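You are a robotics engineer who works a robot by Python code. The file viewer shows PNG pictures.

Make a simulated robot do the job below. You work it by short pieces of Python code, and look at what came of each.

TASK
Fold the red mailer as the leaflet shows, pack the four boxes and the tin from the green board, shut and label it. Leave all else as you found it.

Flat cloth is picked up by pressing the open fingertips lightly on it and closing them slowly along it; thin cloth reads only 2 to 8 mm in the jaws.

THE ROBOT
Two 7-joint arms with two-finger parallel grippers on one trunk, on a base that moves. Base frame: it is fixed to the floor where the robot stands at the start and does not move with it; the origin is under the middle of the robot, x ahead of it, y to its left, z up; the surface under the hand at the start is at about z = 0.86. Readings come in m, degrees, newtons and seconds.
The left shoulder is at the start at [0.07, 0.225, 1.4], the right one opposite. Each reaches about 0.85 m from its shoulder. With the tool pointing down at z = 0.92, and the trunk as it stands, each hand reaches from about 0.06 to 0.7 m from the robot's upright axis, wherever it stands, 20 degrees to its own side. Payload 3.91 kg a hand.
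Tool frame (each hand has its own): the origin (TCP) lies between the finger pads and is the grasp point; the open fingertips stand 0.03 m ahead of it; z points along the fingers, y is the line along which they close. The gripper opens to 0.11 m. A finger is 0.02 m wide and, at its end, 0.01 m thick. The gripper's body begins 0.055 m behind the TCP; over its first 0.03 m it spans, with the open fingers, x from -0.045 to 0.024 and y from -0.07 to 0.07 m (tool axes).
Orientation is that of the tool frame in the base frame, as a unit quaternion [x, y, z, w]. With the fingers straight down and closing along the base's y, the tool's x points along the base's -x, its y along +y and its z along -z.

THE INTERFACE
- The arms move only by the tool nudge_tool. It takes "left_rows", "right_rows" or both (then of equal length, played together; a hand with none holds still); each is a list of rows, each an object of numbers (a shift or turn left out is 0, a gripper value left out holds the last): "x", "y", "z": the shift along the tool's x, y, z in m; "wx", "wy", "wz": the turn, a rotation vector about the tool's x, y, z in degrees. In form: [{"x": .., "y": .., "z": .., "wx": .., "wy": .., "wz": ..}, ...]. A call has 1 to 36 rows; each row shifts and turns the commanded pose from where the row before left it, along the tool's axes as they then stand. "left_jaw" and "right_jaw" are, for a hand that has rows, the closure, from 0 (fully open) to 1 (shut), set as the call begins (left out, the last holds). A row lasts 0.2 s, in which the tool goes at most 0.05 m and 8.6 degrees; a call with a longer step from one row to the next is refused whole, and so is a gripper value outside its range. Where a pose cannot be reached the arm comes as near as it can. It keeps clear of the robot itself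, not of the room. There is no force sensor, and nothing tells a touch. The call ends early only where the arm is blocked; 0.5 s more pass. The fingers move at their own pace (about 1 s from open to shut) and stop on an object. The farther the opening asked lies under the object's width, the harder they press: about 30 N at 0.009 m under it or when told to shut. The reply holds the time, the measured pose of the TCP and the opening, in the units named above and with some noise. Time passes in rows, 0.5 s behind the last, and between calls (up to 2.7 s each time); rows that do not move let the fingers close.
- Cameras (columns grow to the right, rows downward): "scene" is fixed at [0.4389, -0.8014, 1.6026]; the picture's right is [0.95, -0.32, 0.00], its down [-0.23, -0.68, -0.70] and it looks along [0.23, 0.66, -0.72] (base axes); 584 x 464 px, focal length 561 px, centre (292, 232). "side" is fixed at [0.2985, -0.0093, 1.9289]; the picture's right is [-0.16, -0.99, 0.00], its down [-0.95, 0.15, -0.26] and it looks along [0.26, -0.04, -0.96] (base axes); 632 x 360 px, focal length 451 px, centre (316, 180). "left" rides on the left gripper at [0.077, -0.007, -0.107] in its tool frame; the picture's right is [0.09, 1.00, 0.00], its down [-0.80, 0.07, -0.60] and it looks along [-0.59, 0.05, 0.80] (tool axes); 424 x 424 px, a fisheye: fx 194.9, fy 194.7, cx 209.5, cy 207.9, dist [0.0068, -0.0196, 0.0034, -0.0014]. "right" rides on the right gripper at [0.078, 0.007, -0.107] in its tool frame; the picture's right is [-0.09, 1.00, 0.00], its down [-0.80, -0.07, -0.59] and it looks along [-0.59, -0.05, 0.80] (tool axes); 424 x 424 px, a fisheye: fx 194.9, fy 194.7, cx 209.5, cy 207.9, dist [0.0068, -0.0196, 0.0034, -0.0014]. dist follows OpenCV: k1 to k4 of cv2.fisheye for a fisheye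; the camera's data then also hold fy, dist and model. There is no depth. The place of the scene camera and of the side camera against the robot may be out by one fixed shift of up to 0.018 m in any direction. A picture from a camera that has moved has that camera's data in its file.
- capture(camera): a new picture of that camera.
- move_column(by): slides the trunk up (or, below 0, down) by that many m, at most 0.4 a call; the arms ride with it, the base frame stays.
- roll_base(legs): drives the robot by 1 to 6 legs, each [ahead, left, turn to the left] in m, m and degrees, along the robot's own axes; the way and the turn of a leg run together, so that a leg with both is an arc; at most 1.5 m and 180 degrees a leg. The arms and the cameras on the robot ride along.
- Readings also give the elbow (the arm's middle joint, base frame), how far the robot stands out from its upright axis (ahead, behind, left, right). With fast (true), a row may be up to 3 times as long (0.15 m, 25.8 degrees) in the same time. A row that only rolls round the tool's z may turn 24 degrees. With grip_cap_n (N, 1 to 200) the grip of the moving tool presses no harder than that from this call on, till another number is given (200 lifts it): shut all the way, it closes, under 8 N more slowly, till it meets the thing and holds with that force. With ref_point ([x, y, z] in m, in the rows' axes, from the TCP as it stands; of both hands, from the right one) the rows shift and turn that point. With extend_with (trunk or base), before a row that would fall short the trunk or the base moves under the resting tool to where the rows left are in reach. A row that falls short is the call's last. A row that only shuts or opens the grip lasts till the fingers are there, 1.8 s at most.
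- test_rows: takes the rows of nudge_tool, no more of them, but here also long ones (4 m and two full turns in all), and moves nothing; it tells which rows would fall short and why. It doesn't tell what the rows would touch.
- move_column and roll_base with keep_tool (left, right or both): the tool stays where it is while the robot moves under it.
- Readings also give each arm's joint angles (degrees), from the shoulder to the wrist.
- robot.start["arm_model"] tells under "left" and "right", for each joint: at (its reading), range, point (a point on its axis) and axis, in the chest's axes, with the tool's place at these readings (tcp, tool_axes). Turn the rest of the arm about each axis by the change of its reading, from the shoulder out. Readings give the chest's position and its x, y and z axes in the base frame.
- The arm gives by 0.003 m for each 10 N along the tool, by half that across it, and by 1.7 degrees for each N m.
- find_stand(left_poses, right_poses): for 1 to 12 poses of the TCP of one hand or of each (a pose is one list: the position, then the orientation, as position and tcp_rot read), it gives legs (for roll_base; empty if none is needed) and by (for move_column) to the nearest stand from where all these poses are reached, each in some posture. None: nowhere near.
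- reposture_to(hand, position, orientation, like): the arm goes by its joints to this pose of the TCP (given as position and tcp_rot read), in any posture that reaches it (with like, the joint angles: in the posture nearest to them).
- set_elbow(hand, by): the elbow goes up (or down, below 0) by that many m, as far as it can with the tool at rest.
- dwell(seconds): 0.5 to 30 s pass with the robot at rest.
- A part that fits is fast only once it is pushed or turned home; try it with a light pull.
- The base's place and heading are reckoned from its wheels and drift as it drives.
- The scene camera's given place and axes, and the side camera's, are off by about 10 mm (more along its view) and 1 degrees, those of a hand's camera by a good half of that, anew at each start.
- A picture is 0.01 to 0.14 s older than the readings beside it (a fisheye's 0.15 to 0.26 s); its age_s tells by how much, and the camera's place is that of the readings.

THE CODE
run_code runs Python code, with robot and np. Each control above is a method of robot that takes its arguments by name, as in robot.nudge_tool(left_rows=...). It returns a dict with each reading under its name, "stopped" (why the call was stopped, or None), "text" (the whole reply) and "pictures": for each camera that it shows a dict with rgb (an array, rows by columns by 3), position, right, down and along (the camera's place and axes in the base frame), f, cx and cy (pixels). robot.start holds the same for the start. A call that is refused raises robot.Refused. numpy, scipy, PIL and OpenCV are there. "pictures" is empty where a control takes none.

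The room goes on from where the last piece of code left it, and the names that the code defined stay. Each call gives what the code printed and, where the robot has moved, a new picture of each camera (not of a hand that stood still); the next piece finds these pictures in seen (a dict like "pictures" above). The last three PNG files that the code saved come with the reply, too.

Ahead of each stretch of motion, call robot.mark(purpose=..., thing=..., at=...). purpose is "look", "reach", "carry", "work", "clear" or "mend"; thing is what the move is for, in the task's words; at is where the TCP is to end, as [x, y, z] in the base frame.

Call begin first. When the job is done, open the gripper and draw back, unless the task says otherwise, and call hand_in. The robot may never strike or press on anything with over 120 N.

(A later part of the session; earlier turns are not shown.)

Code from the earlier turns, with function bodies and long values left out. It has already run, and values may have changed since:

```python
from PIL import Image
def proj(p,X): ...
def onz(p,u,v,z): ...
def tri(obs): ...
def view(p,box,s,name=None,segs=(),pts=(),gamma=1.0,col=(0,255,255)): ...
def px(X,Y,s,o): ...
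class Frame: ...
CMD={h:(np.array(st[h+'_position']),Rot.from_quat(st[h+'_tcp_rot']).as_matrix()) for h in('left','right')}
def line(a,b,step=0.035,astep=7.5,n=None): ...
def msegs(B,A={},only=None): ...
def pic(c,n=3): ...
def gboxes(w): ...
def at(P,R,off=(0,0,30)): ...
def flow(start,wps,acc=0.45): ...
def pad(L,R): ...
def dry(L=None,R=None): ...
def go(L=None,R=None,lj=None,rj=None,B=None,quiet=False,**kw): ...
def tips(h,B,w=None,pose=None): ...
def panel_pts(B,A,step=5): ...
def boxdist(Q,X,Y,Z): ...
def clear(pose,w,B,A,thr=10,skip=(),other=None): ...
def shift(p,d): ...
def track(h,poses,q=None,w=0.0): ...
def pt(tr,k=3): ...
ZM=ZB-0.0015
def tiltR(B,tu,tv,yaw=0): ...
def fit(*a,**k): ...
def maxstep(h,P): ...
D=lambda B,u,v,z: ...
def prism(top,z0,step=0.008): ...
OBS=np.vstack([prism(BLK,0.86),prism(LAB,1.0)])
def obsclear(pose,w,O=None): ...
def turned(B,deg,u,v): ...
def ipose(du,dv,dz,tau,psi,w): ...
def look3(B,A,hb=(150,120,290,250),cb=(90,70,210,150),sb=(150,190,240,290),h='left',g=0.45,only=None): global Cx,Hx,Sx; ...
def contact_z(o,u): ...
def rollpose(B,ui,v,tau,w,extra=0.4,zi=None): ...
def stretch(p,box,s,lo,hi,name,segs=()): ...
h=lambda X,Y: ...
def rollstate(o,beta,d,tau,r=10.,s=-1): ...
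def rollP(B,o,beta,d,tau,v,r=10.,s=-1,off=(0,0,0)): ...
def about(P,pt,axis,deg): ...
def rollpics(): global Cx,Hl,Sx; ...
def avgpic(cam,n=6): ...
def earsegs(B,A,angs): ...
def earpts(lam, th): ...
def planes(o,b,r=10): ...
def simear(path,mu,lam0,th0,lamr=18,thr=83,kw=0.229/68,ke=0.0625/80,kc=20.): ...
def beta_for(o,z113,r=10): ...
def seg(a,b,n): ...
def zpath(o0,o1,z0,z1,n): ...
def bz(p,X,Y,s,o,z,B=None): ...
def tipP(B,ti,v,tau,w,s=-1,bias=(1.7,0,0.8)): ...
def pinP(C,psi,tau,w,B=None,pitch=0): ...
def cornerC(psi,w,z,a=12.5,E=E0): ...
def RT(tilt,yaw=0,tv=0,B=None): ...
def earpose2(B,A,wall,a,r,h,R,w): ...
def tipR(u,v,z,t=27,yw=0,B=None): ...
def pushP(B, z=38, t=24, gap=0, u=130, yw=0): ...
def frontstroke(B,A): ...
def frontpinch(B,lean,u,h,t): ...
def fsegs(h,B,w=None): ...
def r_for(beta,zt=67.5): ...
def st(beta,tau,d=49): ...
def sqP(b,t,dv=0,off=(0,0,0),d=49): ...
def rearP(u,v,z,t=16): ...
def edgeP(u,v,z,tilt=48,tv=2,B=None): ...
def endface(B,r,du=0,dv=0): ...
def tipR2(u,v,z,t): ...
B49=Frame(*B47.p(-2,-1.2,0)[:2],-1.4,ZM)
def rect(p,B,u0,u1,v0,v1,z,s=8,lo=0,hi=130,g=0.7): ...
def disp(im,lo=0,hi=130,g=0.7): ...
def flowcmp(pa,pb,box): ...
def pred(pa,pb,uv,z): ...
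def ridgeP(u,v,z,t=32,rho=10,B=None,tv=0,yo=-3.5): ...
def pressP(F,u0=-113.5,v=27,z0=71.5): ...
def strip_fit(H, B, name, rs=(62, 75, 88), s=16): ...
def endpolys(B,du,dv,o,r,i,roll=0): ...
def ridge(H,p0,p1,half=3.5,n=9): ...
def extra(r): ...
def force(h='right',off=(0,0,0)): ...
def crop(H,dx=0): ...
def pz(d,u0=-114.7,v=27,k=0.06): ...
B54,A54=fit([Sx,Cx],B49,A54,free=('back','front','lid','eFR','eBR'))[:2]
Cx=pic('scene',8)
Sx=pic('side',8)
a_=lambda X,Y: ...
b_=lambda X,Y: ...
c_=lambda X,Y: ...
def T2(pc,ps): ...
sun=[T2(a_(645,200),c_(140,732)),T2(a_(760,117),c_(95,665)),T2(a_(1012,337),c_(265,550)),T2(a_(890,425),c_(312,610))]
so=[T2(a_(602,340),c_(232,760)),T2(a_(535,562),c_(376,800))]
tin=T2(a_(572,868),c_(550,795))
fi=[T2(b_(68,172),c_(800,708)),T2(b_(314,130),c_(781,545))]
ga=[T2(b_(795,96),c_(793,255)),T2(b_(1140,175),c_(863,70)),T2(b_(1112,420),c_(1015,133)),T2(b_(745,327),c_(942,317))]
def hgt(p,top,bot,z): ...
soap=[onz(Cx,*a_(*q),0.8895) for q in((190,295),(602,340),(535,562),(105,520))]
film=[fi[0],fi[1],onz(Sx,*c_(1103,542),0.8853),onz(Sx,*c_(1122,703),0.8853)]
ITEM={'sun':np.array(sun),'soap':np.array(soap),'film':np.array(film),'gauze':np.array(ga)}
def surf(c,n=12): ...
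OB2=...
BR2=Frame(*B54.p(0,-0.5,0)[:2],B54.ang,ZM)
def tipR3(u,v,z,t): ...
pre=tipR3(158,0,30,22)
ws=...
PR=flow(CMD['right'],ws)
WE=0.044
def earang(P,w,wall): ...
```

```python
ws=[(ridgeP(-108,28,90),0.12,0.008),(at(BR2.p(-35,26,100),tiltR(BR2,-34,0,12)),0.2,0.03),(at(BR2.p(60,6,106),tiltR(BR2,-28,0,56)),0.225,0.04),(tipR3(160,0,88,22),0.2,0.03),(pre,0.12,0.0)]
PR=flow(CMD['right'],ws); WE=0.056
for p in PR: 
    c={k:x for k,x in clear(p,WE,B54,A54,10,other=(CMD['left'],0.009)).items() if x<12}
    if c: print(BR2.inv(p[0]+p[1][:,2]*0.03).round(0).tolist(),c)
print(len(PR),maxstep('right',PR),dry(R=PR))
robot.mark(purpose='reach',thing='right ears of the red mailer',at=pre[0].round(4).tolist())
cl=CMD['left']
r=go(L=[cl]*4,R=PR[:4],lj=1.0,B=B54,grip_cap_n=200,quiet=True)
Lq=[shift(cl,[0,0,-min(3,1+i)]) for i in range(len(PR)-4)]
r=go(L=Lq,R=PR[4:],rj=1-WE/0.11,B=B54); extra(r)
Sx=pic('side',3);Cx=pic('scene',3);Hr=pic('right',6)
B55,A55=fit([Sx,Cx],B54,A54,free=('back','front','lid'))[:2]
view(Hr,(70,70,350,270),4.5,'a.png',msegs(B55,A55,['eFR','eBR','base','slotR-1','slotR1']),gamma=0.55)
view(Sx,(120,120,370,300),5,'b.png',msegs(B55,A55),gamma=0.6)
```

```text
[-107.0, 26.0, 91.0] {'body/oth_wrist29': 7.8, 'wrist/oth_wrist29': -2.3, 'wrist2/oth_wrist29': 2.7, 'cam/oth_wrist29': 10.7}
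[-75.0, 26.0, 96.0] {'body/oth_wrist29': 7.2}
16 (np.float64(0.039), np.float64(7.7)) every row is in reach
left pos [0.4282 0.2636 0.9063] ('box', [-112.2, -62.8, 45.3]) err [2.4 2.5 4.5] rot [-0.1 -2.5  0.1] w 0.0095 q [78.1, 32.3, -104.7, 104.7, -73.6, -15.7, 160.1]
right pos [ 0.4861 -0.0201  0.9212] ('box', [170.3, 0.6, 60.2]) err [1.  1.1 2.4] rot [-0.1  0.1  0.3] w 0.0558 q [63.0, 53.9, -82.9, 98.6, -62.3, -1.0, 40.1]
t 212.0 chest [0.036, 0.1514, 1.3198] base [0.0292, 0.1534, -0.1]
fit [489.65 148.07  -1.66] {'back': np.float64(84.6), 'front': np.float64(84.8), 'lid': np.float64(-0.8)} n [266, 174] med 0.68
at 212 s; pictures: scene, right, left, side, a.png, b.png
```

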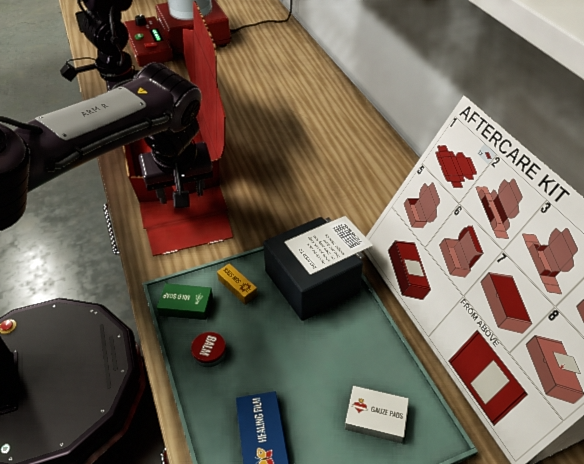

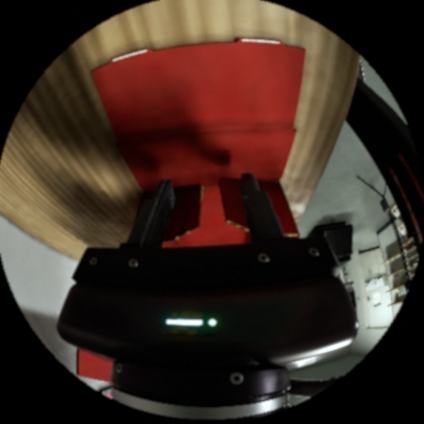

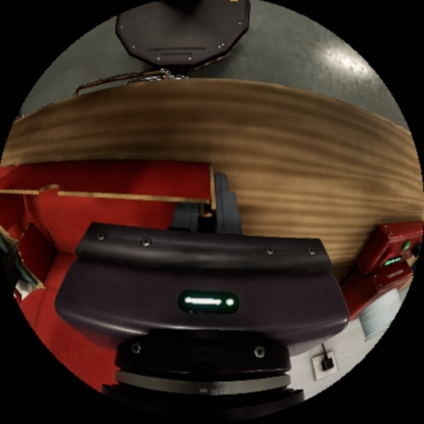

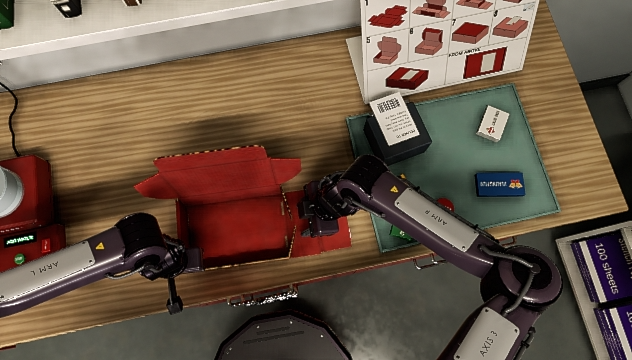

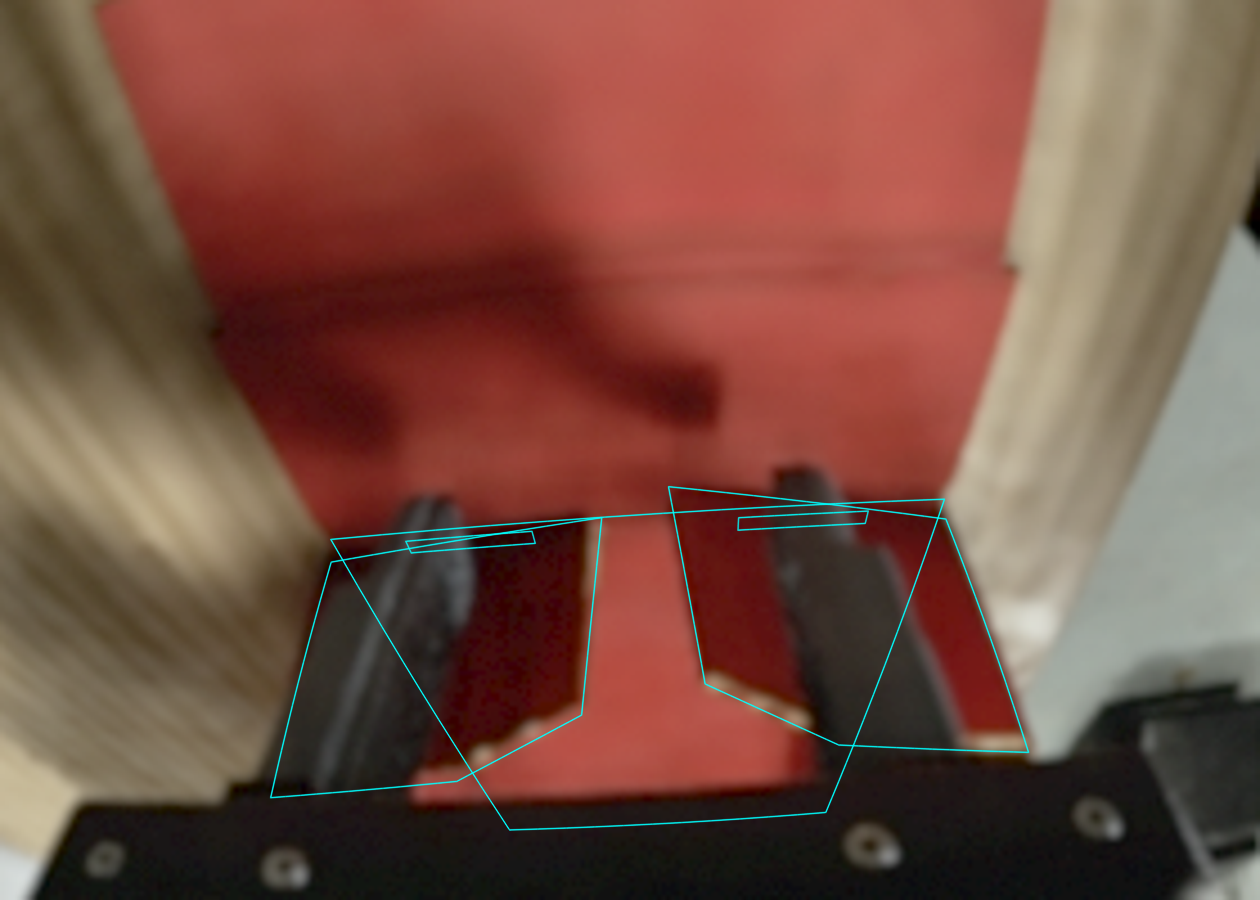

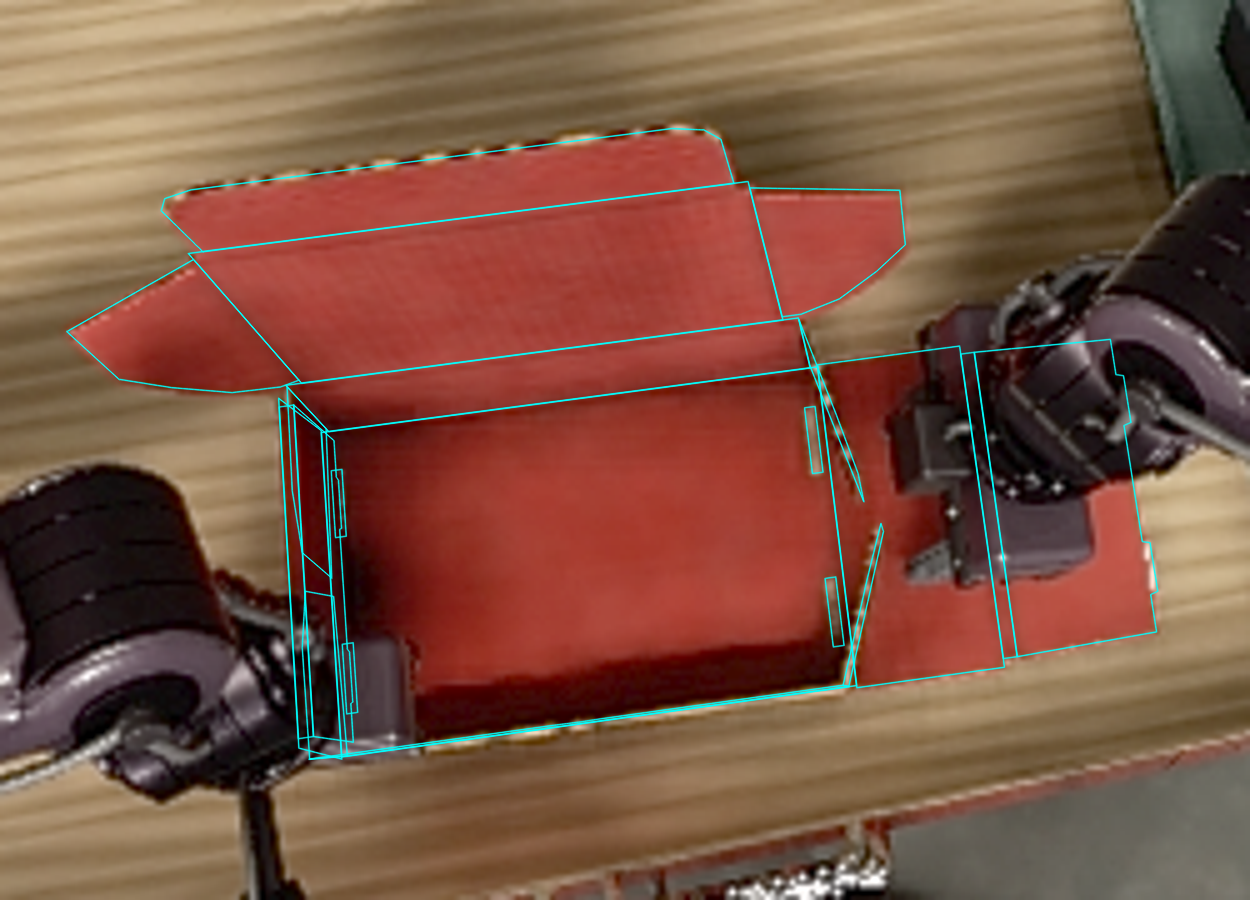

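```python
Hr=pic('right',16)
im=rect(Hr,B55,110,275,-85,85,1.5,s=7); d=disp(im,0,220,0.7).copy()
for u in(118,186.5,193,258.5,262):
    x=int((u-110)*7); d[::8,x]=(0,255,255)
for v in(-77,-73,-52,-29,29,52,73,77):
    y=int((85-v)*7); d[y,::8]=(0,255,255)
Image.fromarray(d).save('a.png')
view(Hr,(85,30,175,90),14,'b.png',gamma=0.8); view(Hr,(225,25,315,75),14,'c.png',gamma=0.8)
print(B55.inv(Hr['position']))
```

```text
[282.04559001  -7.0895821  128.30761271]
at 212 s; pictures: a.png, b.png, c.png
```

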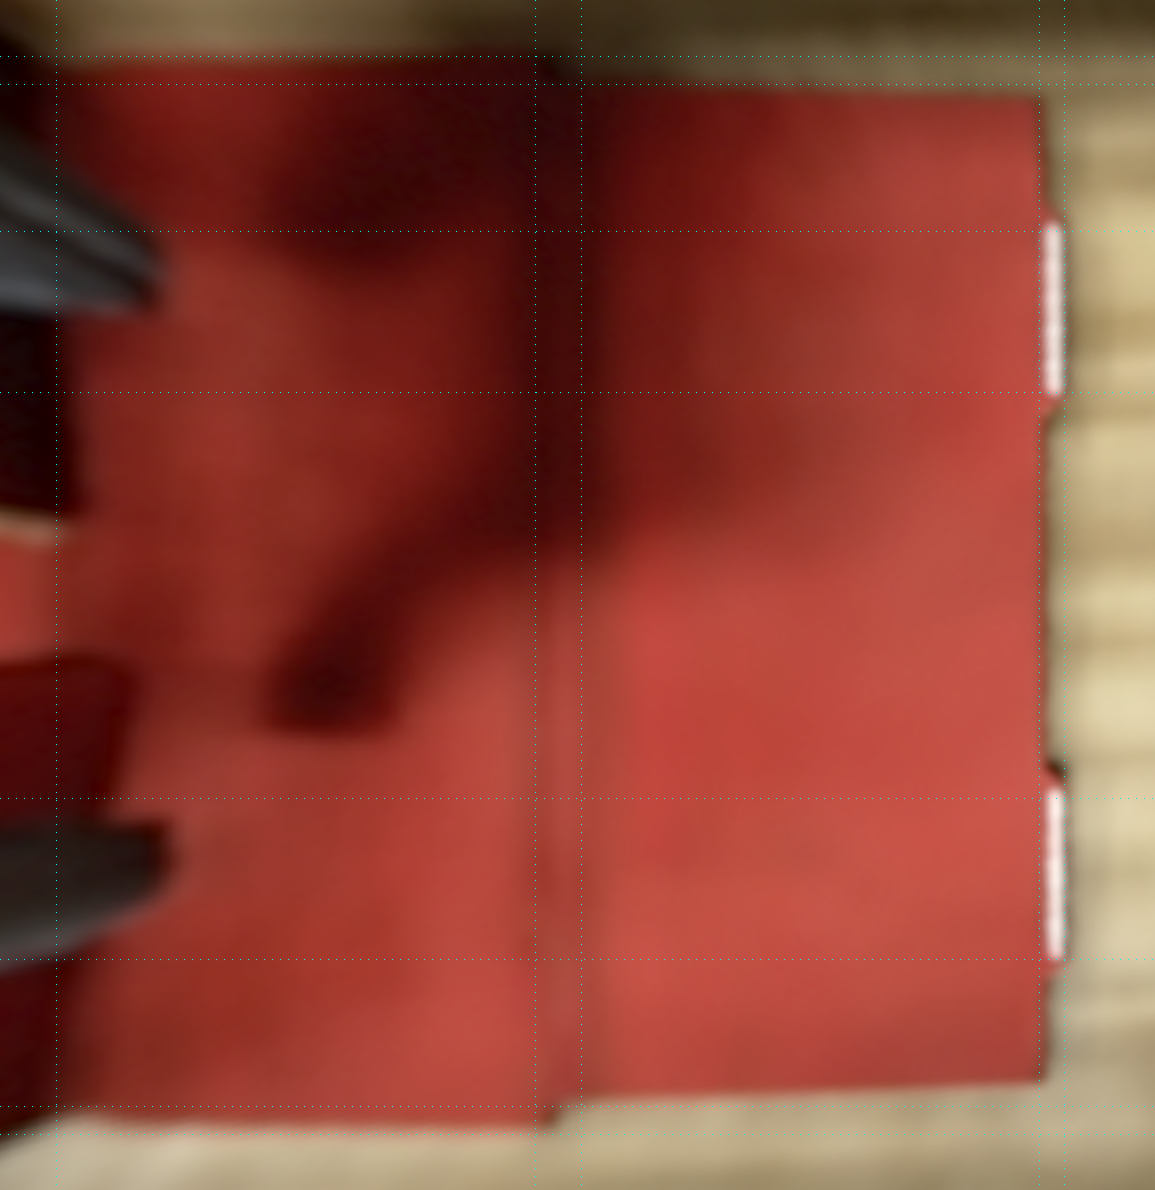

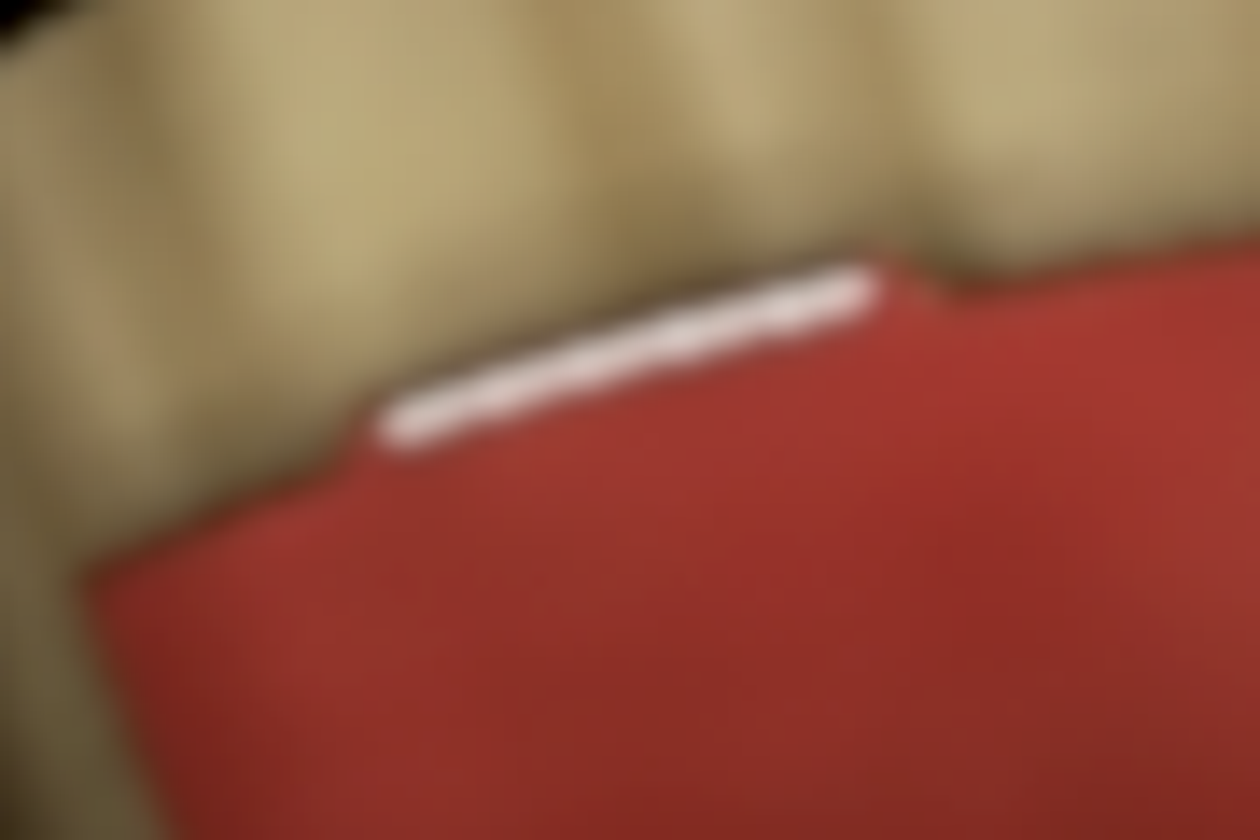

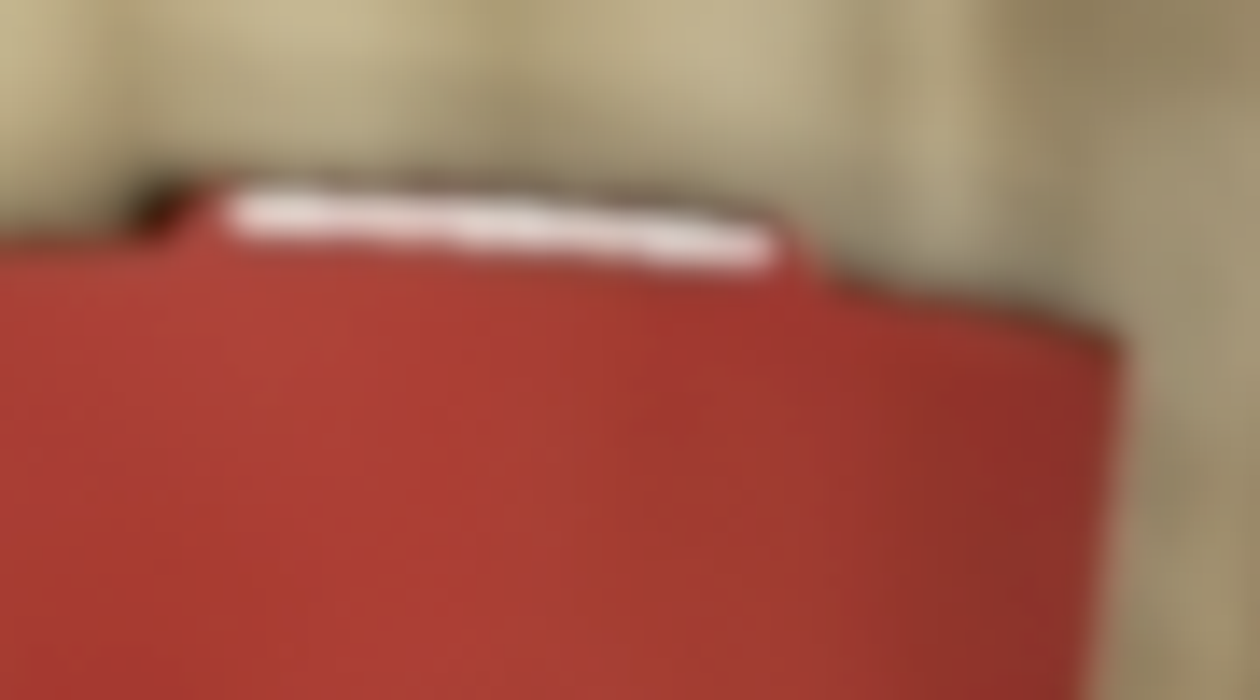

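```python
BR2=B55
e1=tipR3(72,0,27,22)
P=flow(CMD['right'],[(e1,0.12)])
print(len(P),dry(R=P))
robot.mark(purpose='work',thing='right ears of the red mailer',at=e1[0].round(4).tolist())
r=go(R=P[:-2],quiet=True)
r=go(R=P[-2:]+[e1]*2,rj=1-0.098/0.11,B=B55); extra(r)
Sx=pic('side',3);Cx=pic('scene',3);Hr=pic('right',6)
A56={**A55,'eFR':160,'eBR':160}
view(Hr,(50,60,370,270),4,'a.png',msegs(B55,A56,['eFR','eBR','base','slotR-1','slotR1']),gamma=0.55)
view(Sx,(120,120,370,300),5,'b.png',msegs(B55,A56),gamma=0.6)
```

```text
5 every row is in reach
left pos [0.4281 0.2636 0.9062] ('box', [-113.7, -64.9, 45.2]) err [2.4 2.4 4.4] rot [-0.1 -2.6  0.1] w 0.0095 q [77.9, 32.3, -104.8, 104.5, -73.5, -15.8, 160.0]
right pos [0.489  0.0635 0.9165] ('box', [84.5, 1.8, 55.5]) err [1.3 1.8 0.7] rot [-0.4 -0.2  0.1] w 0.0978 q [63.3, 41.6, -84.0, 95.9, -62.4, -6.9, 48.6]
t 214.0 chest [0.0359, 0.1519, 1.3206] base [0.0292, 0.1534, -0.1]
at 214 s; pictures: scene, right, side, a.png, b.png
```

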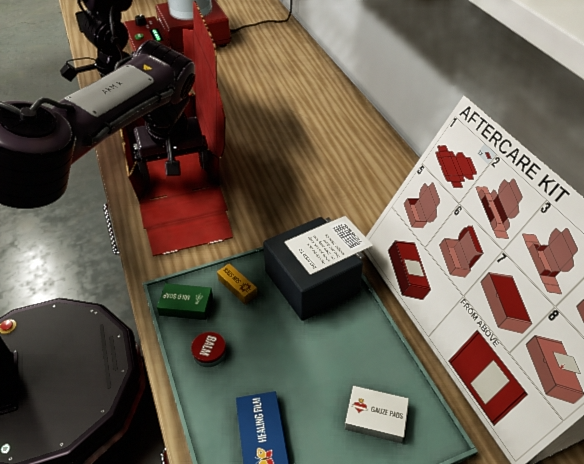

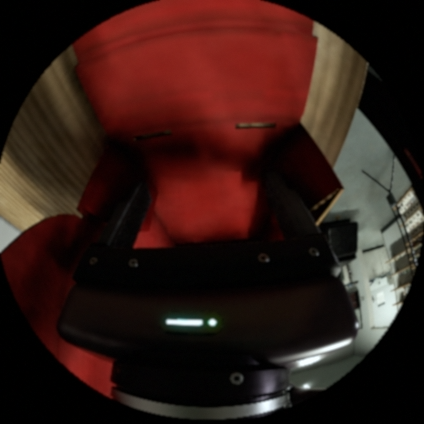

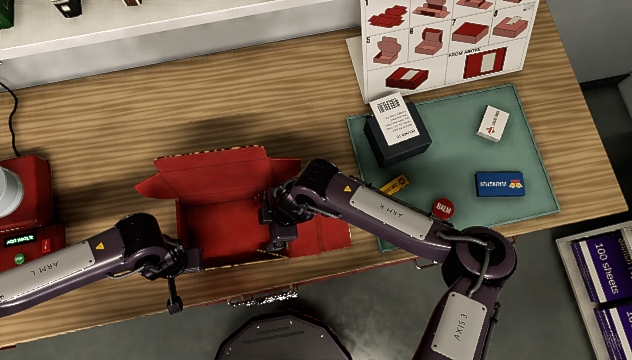

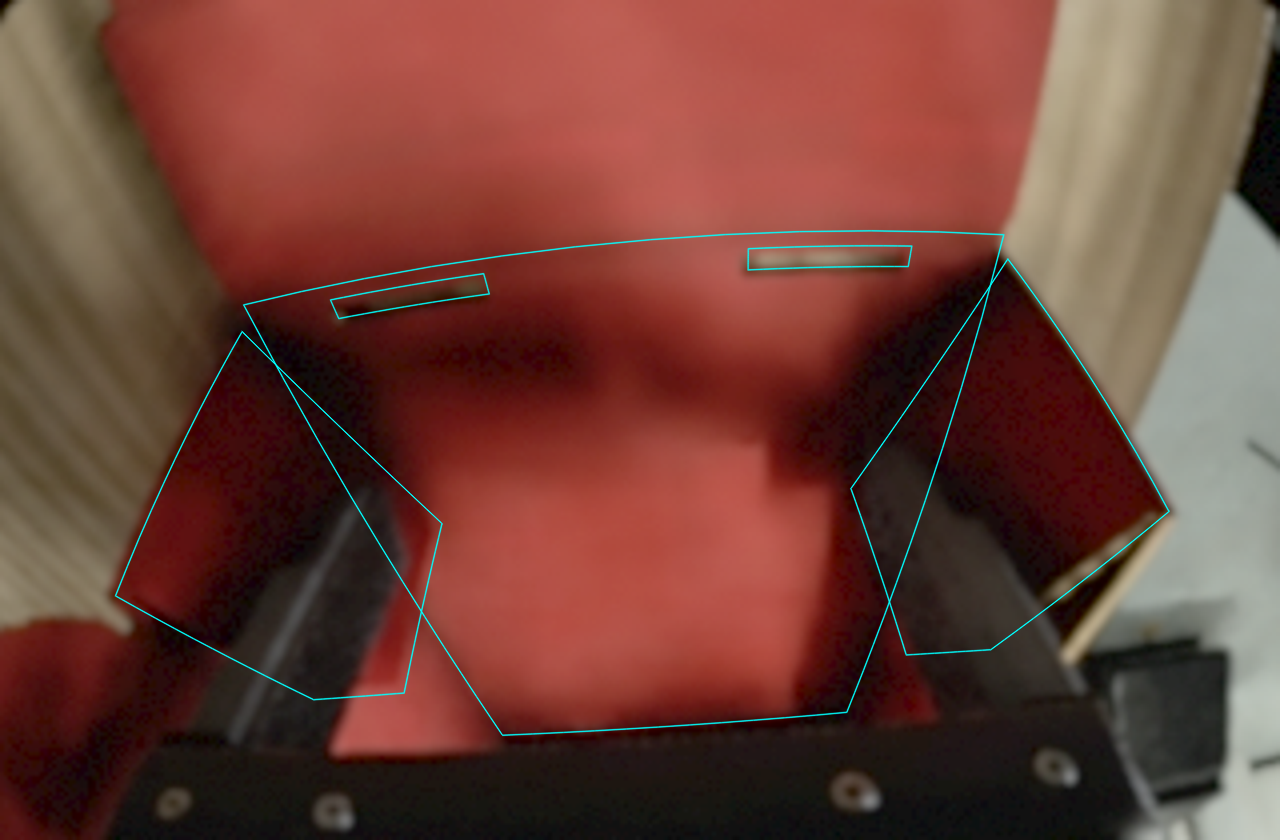

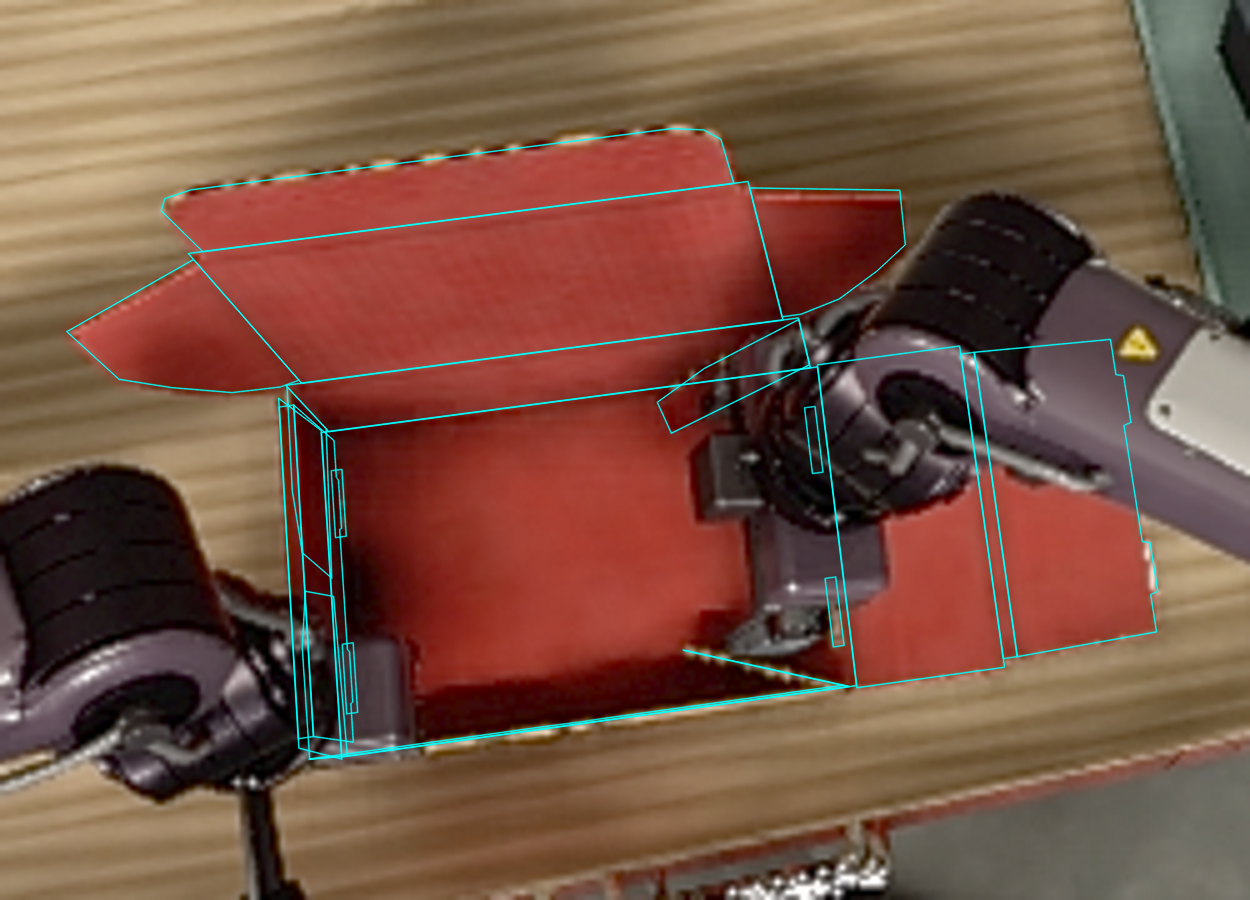

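```python
BX=B55; WR=0.055; VR=-54
PIV=BX.p(-119.5,0,-1.5)
def tb(P,beta): return about(P,PIV,BX.v,-beta)      # tip the box: right end up
print(BX.inv(tb((BX.p(262,0,0),np.eye(3)),17)[0]))
def upP(u,z,tau,w=WR,yo=9,v=VR,B=None):
    """right hand, closing in the u-z plane, tips toward -u; point on the upper/inner fingertip (yo mm out from its pad) at (u,v,z)"""
    B=B or BX; R=B.R(0,-tau); sy=1 if R[:,1]@(-B.u*np.cos(np.radians(tau))+np.array([0,0,np.sin(np.radians(tau))]))>0 else -1
    return at(B.p(u,v,z),R,(0,sy*(w*500+yo),30))
preU=upP(272,93,62)
print(tips('right',BX,WR,preU).round(0)[[0,2,4,6]],obsclear(preU,WR,OB2))
ws=[(tipR3(150,0,42,24),0.16,0.03),(at(BX.p(225,-25,78),tiltR(BX,-42,0,48)),0.225,0.04),(preU,0.2,0)]
PR=flow(CMD['right'],ws)
A56={**A55,'eFR':82,'eBR':82}
for p in PR: print(BX.inv(p[0]+p[1][:,2]*0.03).round(0).tolist(),{k:x for k,x in clear(p,WR,BX,A56,10).items()},obsclear(p,WR,OB2))
pt(track('right',PR),3)
Ltilt=CMD['left']; Lneu=shift(about(Ltilt,B49.p(-115,-64,41),B49.v,-4.3),[0,0,2.5])
print(BX.inv(Lneu[0]),np.round(Lneu[1].T@BX.u,3))
pt(track('left',[Lneu]+[tb(Lneu,b) for b in(6,12,17.5)]),1)
```

```text
[2.44891707e+02 2.78067052e-15 1.11474262e+02]
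[[306. -44.  29.]
 [302. -44.  36.]
 [276. -44.  85.]
 [272. -44.  93.]] (14, 'fing')
[88.0, 0.0, 30.0] {'fing/eFR': 6.2, 'fing/eBR': 5.8} (119, 'cam')
[117.0, -0.0, 36.0] {'tip/eFR': -3.7, 'fing/eFR': -2.2, 'tip/eBR': -3.5, 'fing/eBR': -2.5} (107, 'cam')
[149.0, -1.0, 43.0] {} (98, 'cam')
[166.0, -6.0, 49.0] {} (92, 'cam')
[178.0, -10.0, 55.0] {} (86, 'cam')
[191.0, -15.0, 61.0] {} (81, 'cam')
[204.0, -19.0, 68.0] {} (80, 'cam')
[216.0, -23.0, 74.0] {} (77, 'fing')
[228.0, -27.0, 76.0] {} (68, 'fing')
[236.0, -31.0, 75.0] {} (58, 'fing')
[245.0, -35.0, 72.0] {} (49, 'fing')
[253.0, -39.0, 70.0] {} (40, 'fing')
[262.0, -43.0, 68.0] {} (33, 'fing')
[270.0, -47.0, 66.0] {} (27, 'fing')
[279.0, -50.0, 63.0] {} (23, 'fing')
[286.0, -53.0, 62.0] {} (17, 'fing')
[289.0, -54.0, 61.0] {} (14, 'fing')
   [63, 44, -84, 97, -62, -6, 47] 0.0 0.0
   [61, 58, -80, 99, -61, 5, 47] 0.0 0.0
   [57, 68, -76, 100, -57, 18, 60] 0.0 0.0
   [52, 74, -74, 97, -54, 30, 74] 0.0 0.0
   [47, 74, -74, 90, -53, 42, 85] 0.0 0.0
   [41, 75, -73, 83, -51, 53, 97] 0.0 0.0
   [40, 75, -72, 82, -50, 54, 99] 0.0 0.0
[-116.04524681  -67.32003104   43.28505768] [-0.002 -1.    -0.   ]
   [77, 34, -105, 105, -71, -15, 157] 0.0 0.0
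   [76, 40, -104, 107, -65, -14, 152] 0.0 0.0
   [75, 46, -103, 108, -60, -11, 146] 0.0 0.0
   [73, 50, -103, 109, -54, -7, 141] 0.0 0.0
   [73, 50, -103, 109, -54, -7, 141] 0.0 0.0
at 214 s; pictures: none, as the robot has not moved
```

```python
preU=upP(266,93,62)
ws=[(tipR3(150,0,42,24),0.18,0.03),(at(BX.p(284,-36,70),tiltR(BX,-40,0,42)),0.225,0.02),(preU,0.22,0)]
PR=flow(CMD['right'],ws); n=len(PR)
k0=next(i for i,p in enumerate(PR) if tips('right',BX,WR,p)[:,0].min()>262)
BETA=17.0
Lp=[Ltilt]*(k0-3)+line(Ltilt,Lneu,n=3); m=max(n-len(Lp),6)
bs=[0]*len(Lp)+[BETA*(0.5-0.5*np.cos(np.pi*(i+1)/m)) for i in range(m)]
Lp+=[tb(Lneu,b) for b in bs[len(Lp):]]
Lp,PRp=pad(Lp,PR)
def tclear(p,w,beta,A,thr=12): return clear(tb(p,-beta),w,BX,A,thr)
for p,b in zip(PRp,bs): print(round(b,1),BX.inv(p[0]+p[1][:,2]*0.03).round(0).tolist(),{k:x for k,x in tclear(p,WR,b,A56).items() if 'table' not in k},obsclear(p,WR,OB2))
print(len(Lp),maxstep('right',PRp),maxstep('left',Lp),dry(L=Lp,R=PRp))
```

```text
0 [88.0, 0.0, 30.0] {'fing/eFR': 5.7, 'fing/eBR': 5.3} (119, 'cam')
0 [120.0, 0.0, 36.0] {'tip/eFR': -3.4, 'fing/eFR': -0.3, 'tip/eBR': -3.5, 'fing/eBR': 0.1} (106, 'cam')
0 [157.0, -2.0, 43.0] {} (95, 'cam')
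0 [179.0, -8.0, 48.0] {} (89, 'cam')
0 [200.0, -14.0, 52.0] {} (81, 'cam')
0 [221.0, -20.0, 57.0] {} (71, 'fing')
0 [242.0, -26.0, 61.0] {} (55, 'fing')
0 [263.0, -31.0, 66.0] {} (40, 'tip')
0 [282.0, -36.0, 69.0] {} (33, 'tip')
0 [284.0, -40.0, 68.0] {} (29, 'tip')
0 [283.0, -43.0, 67.0] {} (25, 'tip')
0 [283.0, -46.0, 65.0] {} (22, 'tip')
0 [283.0, -49.0, 64.0] {} (21, 'tip')
1.1 [283.0, -51.0, 62.0] {} (20, 'fing')
4.2 [283.0, -53.0, 61.0] {} (18, 'fing')
8.5 [283.0, -54.0, 61.0] {} (17, 'body')
12.7 [283.0, -54.0, 61.0] {} (17, 'body')
15.9 [283.0, -54.0, 61.0] {} (17, 'body')
17.0 [283.0, -54.0, 61.0] {} (17, 'body')
19 (np.float64(0.038), np.float64(7.9)) (np.float64(0.003), np.float64(4.3)) every row is in reach
at 214 s; pictures: scene, side
```

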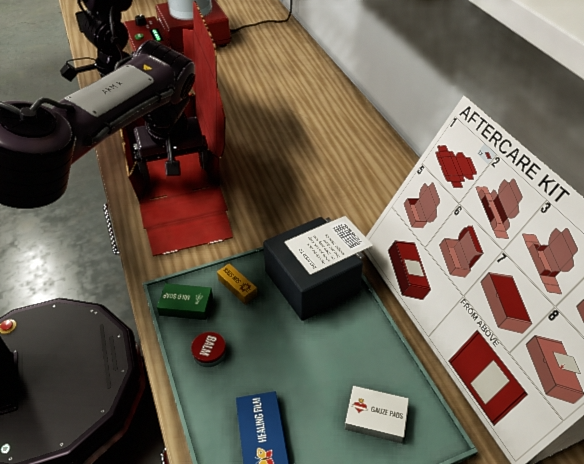

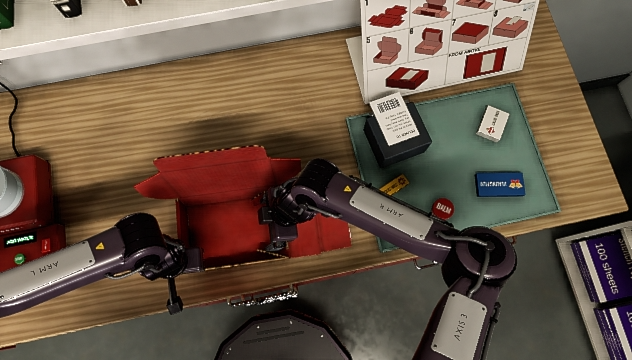

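```python
k0=10
Lp=[Ltilt]*(k0-3)+line(Ltilt,Lneu,n=3); m=6
bs=[0]*len(Lp)+[BETA*(0.5-0.5*np.cos(np.pi*(i+1)/m)) for i in range(m)]
Lp+=[tb(Lneu,b) for b in bs[len(Lp):]]
Lp,PRp=pad(Lp,PR)
bad=[(round(b,1),{k:x for k,x in tclear(p,WR,b,A56,8).items() if 'table' not in k}) for p,b in list(zip(PRp,bs))[4:]]
bad=[x for x in bad if x[1]]; print(len(Lp),bad)
assert not bad
robot.mark(purpose='reach',thing='right side flap of the red mailer',at=preU[0].round(4).tolist())
r=go(L=Lp,R=PRp,rj=1-WR/0.11,B=BX); extra(r)
Sx=pic('side',3);Cx=pic('scene',3);Hr=pic('right',6)
def tsegs(A,beta,only=None,B=None): return [(tb((a,np.eye(3)),beta)[0],tb((b,np.eye(3)),beta)[0]) for a,b in msegs(B or BX,A,only)]
view(Hr,(60,60,360,280),4.2,'a.png',tsegs(A56,17,['iR','oR','base']),gamma=0.55)
view(Sx,(110,120,380,300),4.7,'b.png',tsegs(A56,17),gamma=0.6); view(Cx,(90,0,290,270),4.5,'c.png',tsegs(A56,17),gamma=0.6)
```

```text
16 []
left pos [0.4259 0.2773 0.9047] ('box', [-127.3, -67.5, 43.7]) err [ 2.  -0.1  1.4] rot [-0.   0.1 -0.1] w 0.0088 q [73.6, 50.0, -102.7, 109.5, -55.1, -8.2, 142.3]
right pos [ 0.4276 -0.16    0.936 ] ('box', [309.8, -53.1, 75.0]) err [0.1 0.9 0.2] rot [-0.1 -0.2 -0. ] w 0.0546 q [39.6, 75.1, -71.2, 84.0, -49.6, 53.0, 99.7]
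t 218.2 chest [0.0358, 0.1497, 1.3217] base [0.0292, 0.1534, -0.1]
at 218 s; pictures: scene, right, left, side, a.png, b.png, c.png
```

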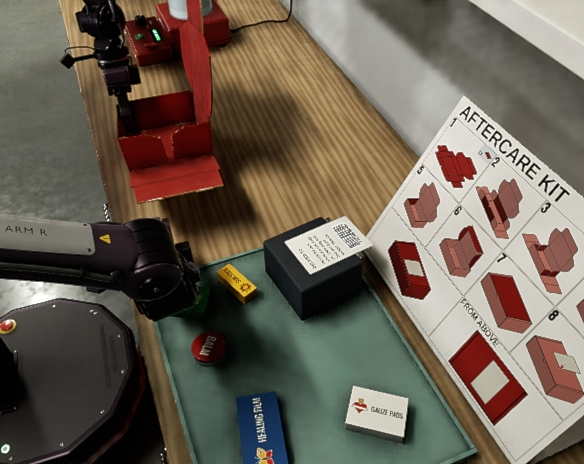

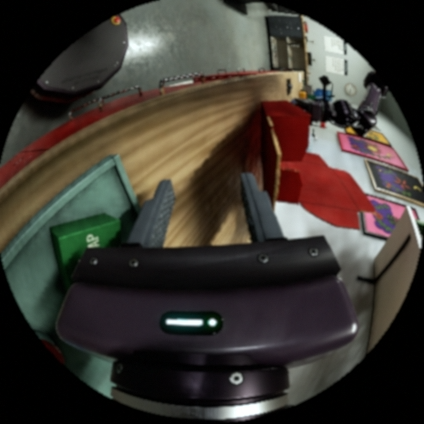

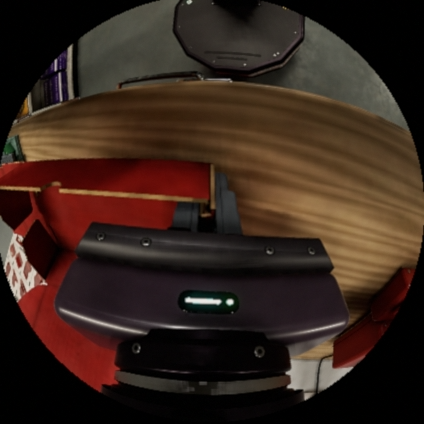

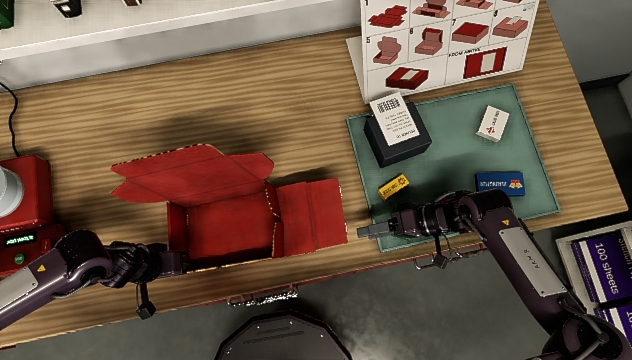

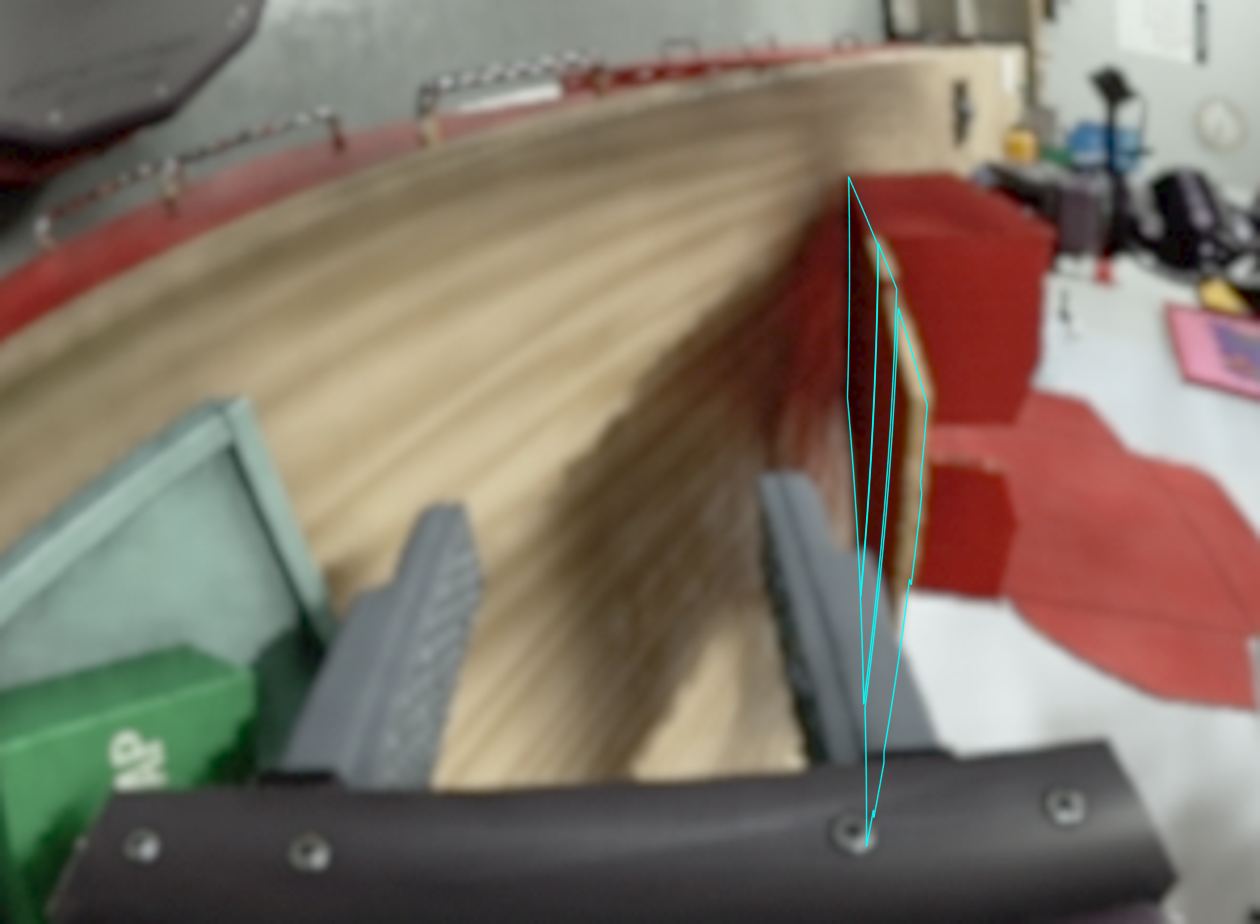

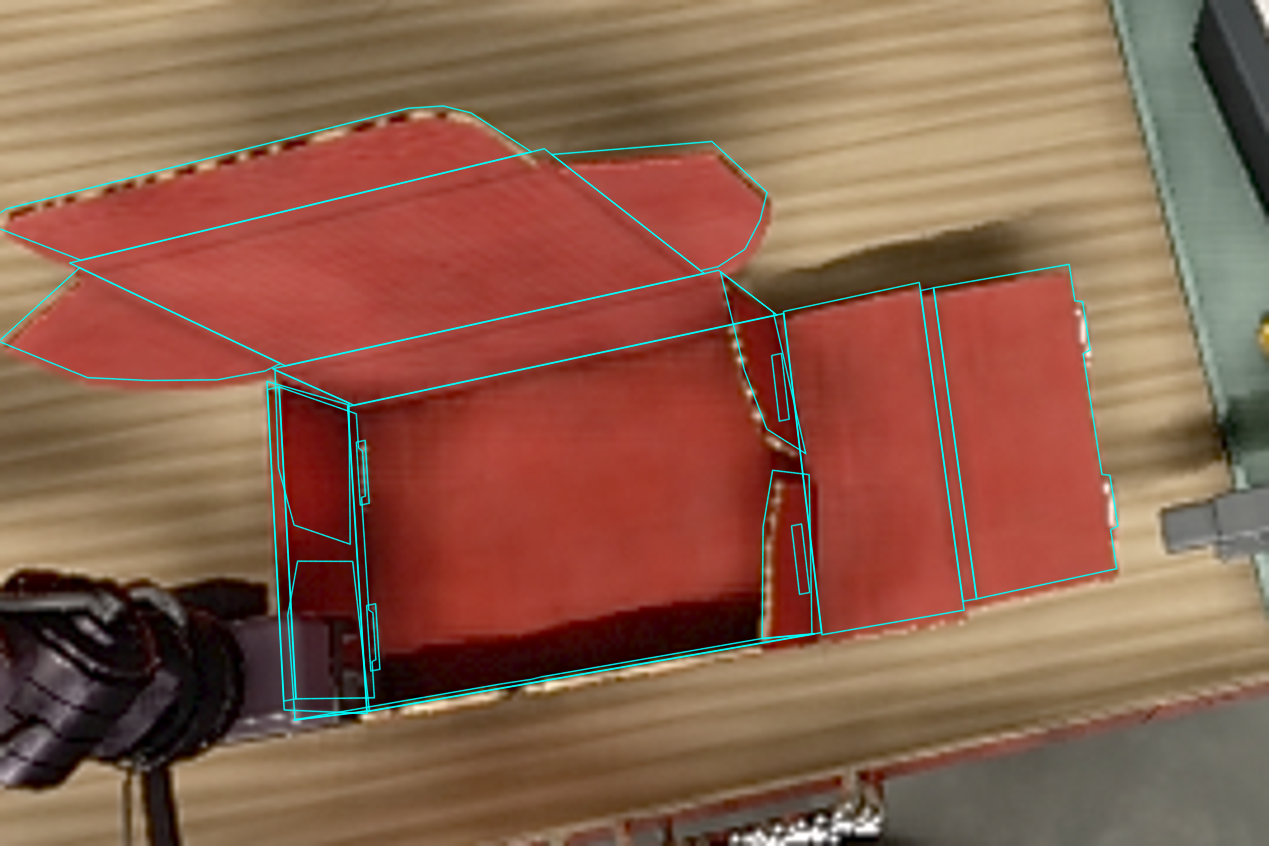

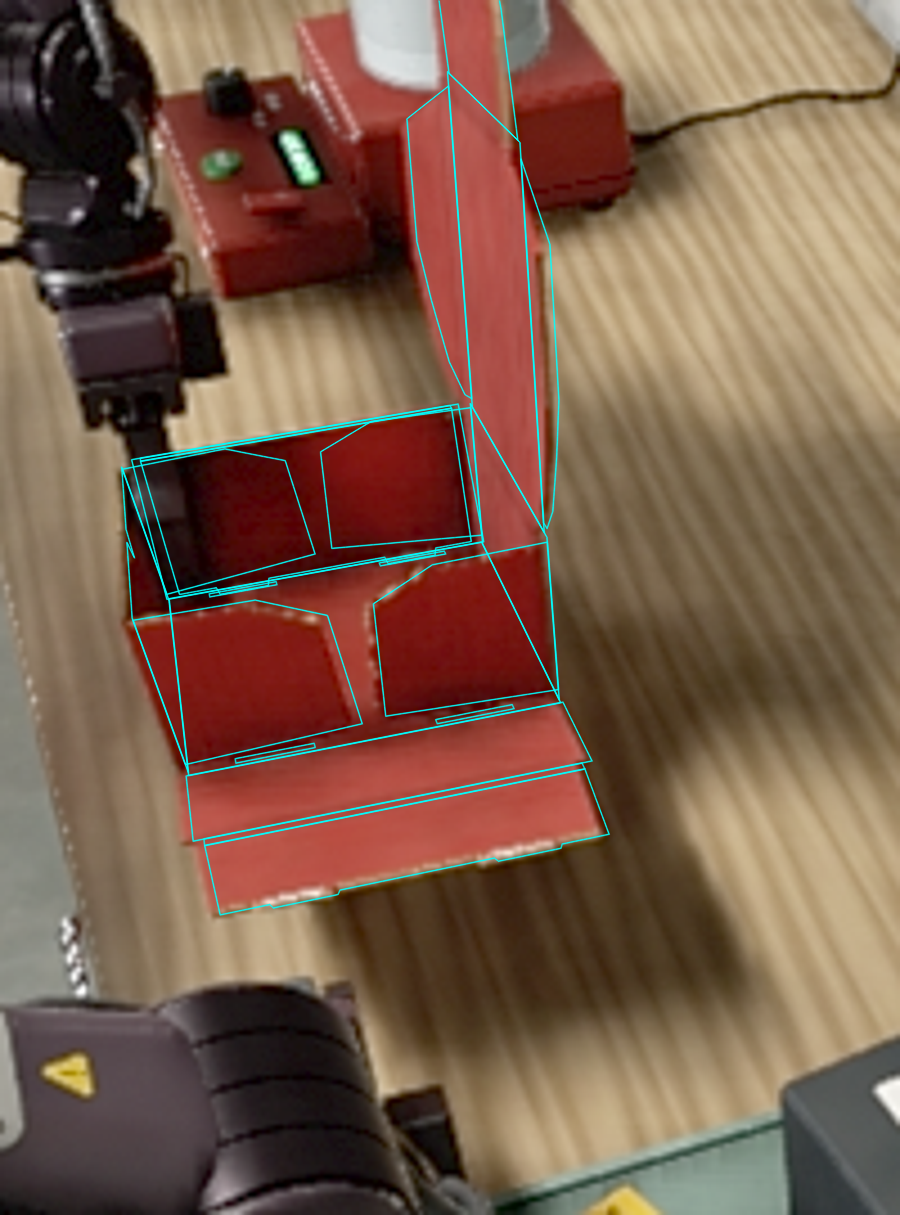

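```python
Sx=pic('side',12);Cx=pic('scene',12); Hl=pic('left',8)
view(Sx,(160,190,300,280),9,'a.png',gamma=0.55); view(Cx,(110,85,230,180),10,'b.png',gamma=0.45); view(Hl,(165,150,255,235),10,'c.png',gamma=0.45)
```

```text
at 218 s; pictures: a.png, b.png, c.png
```

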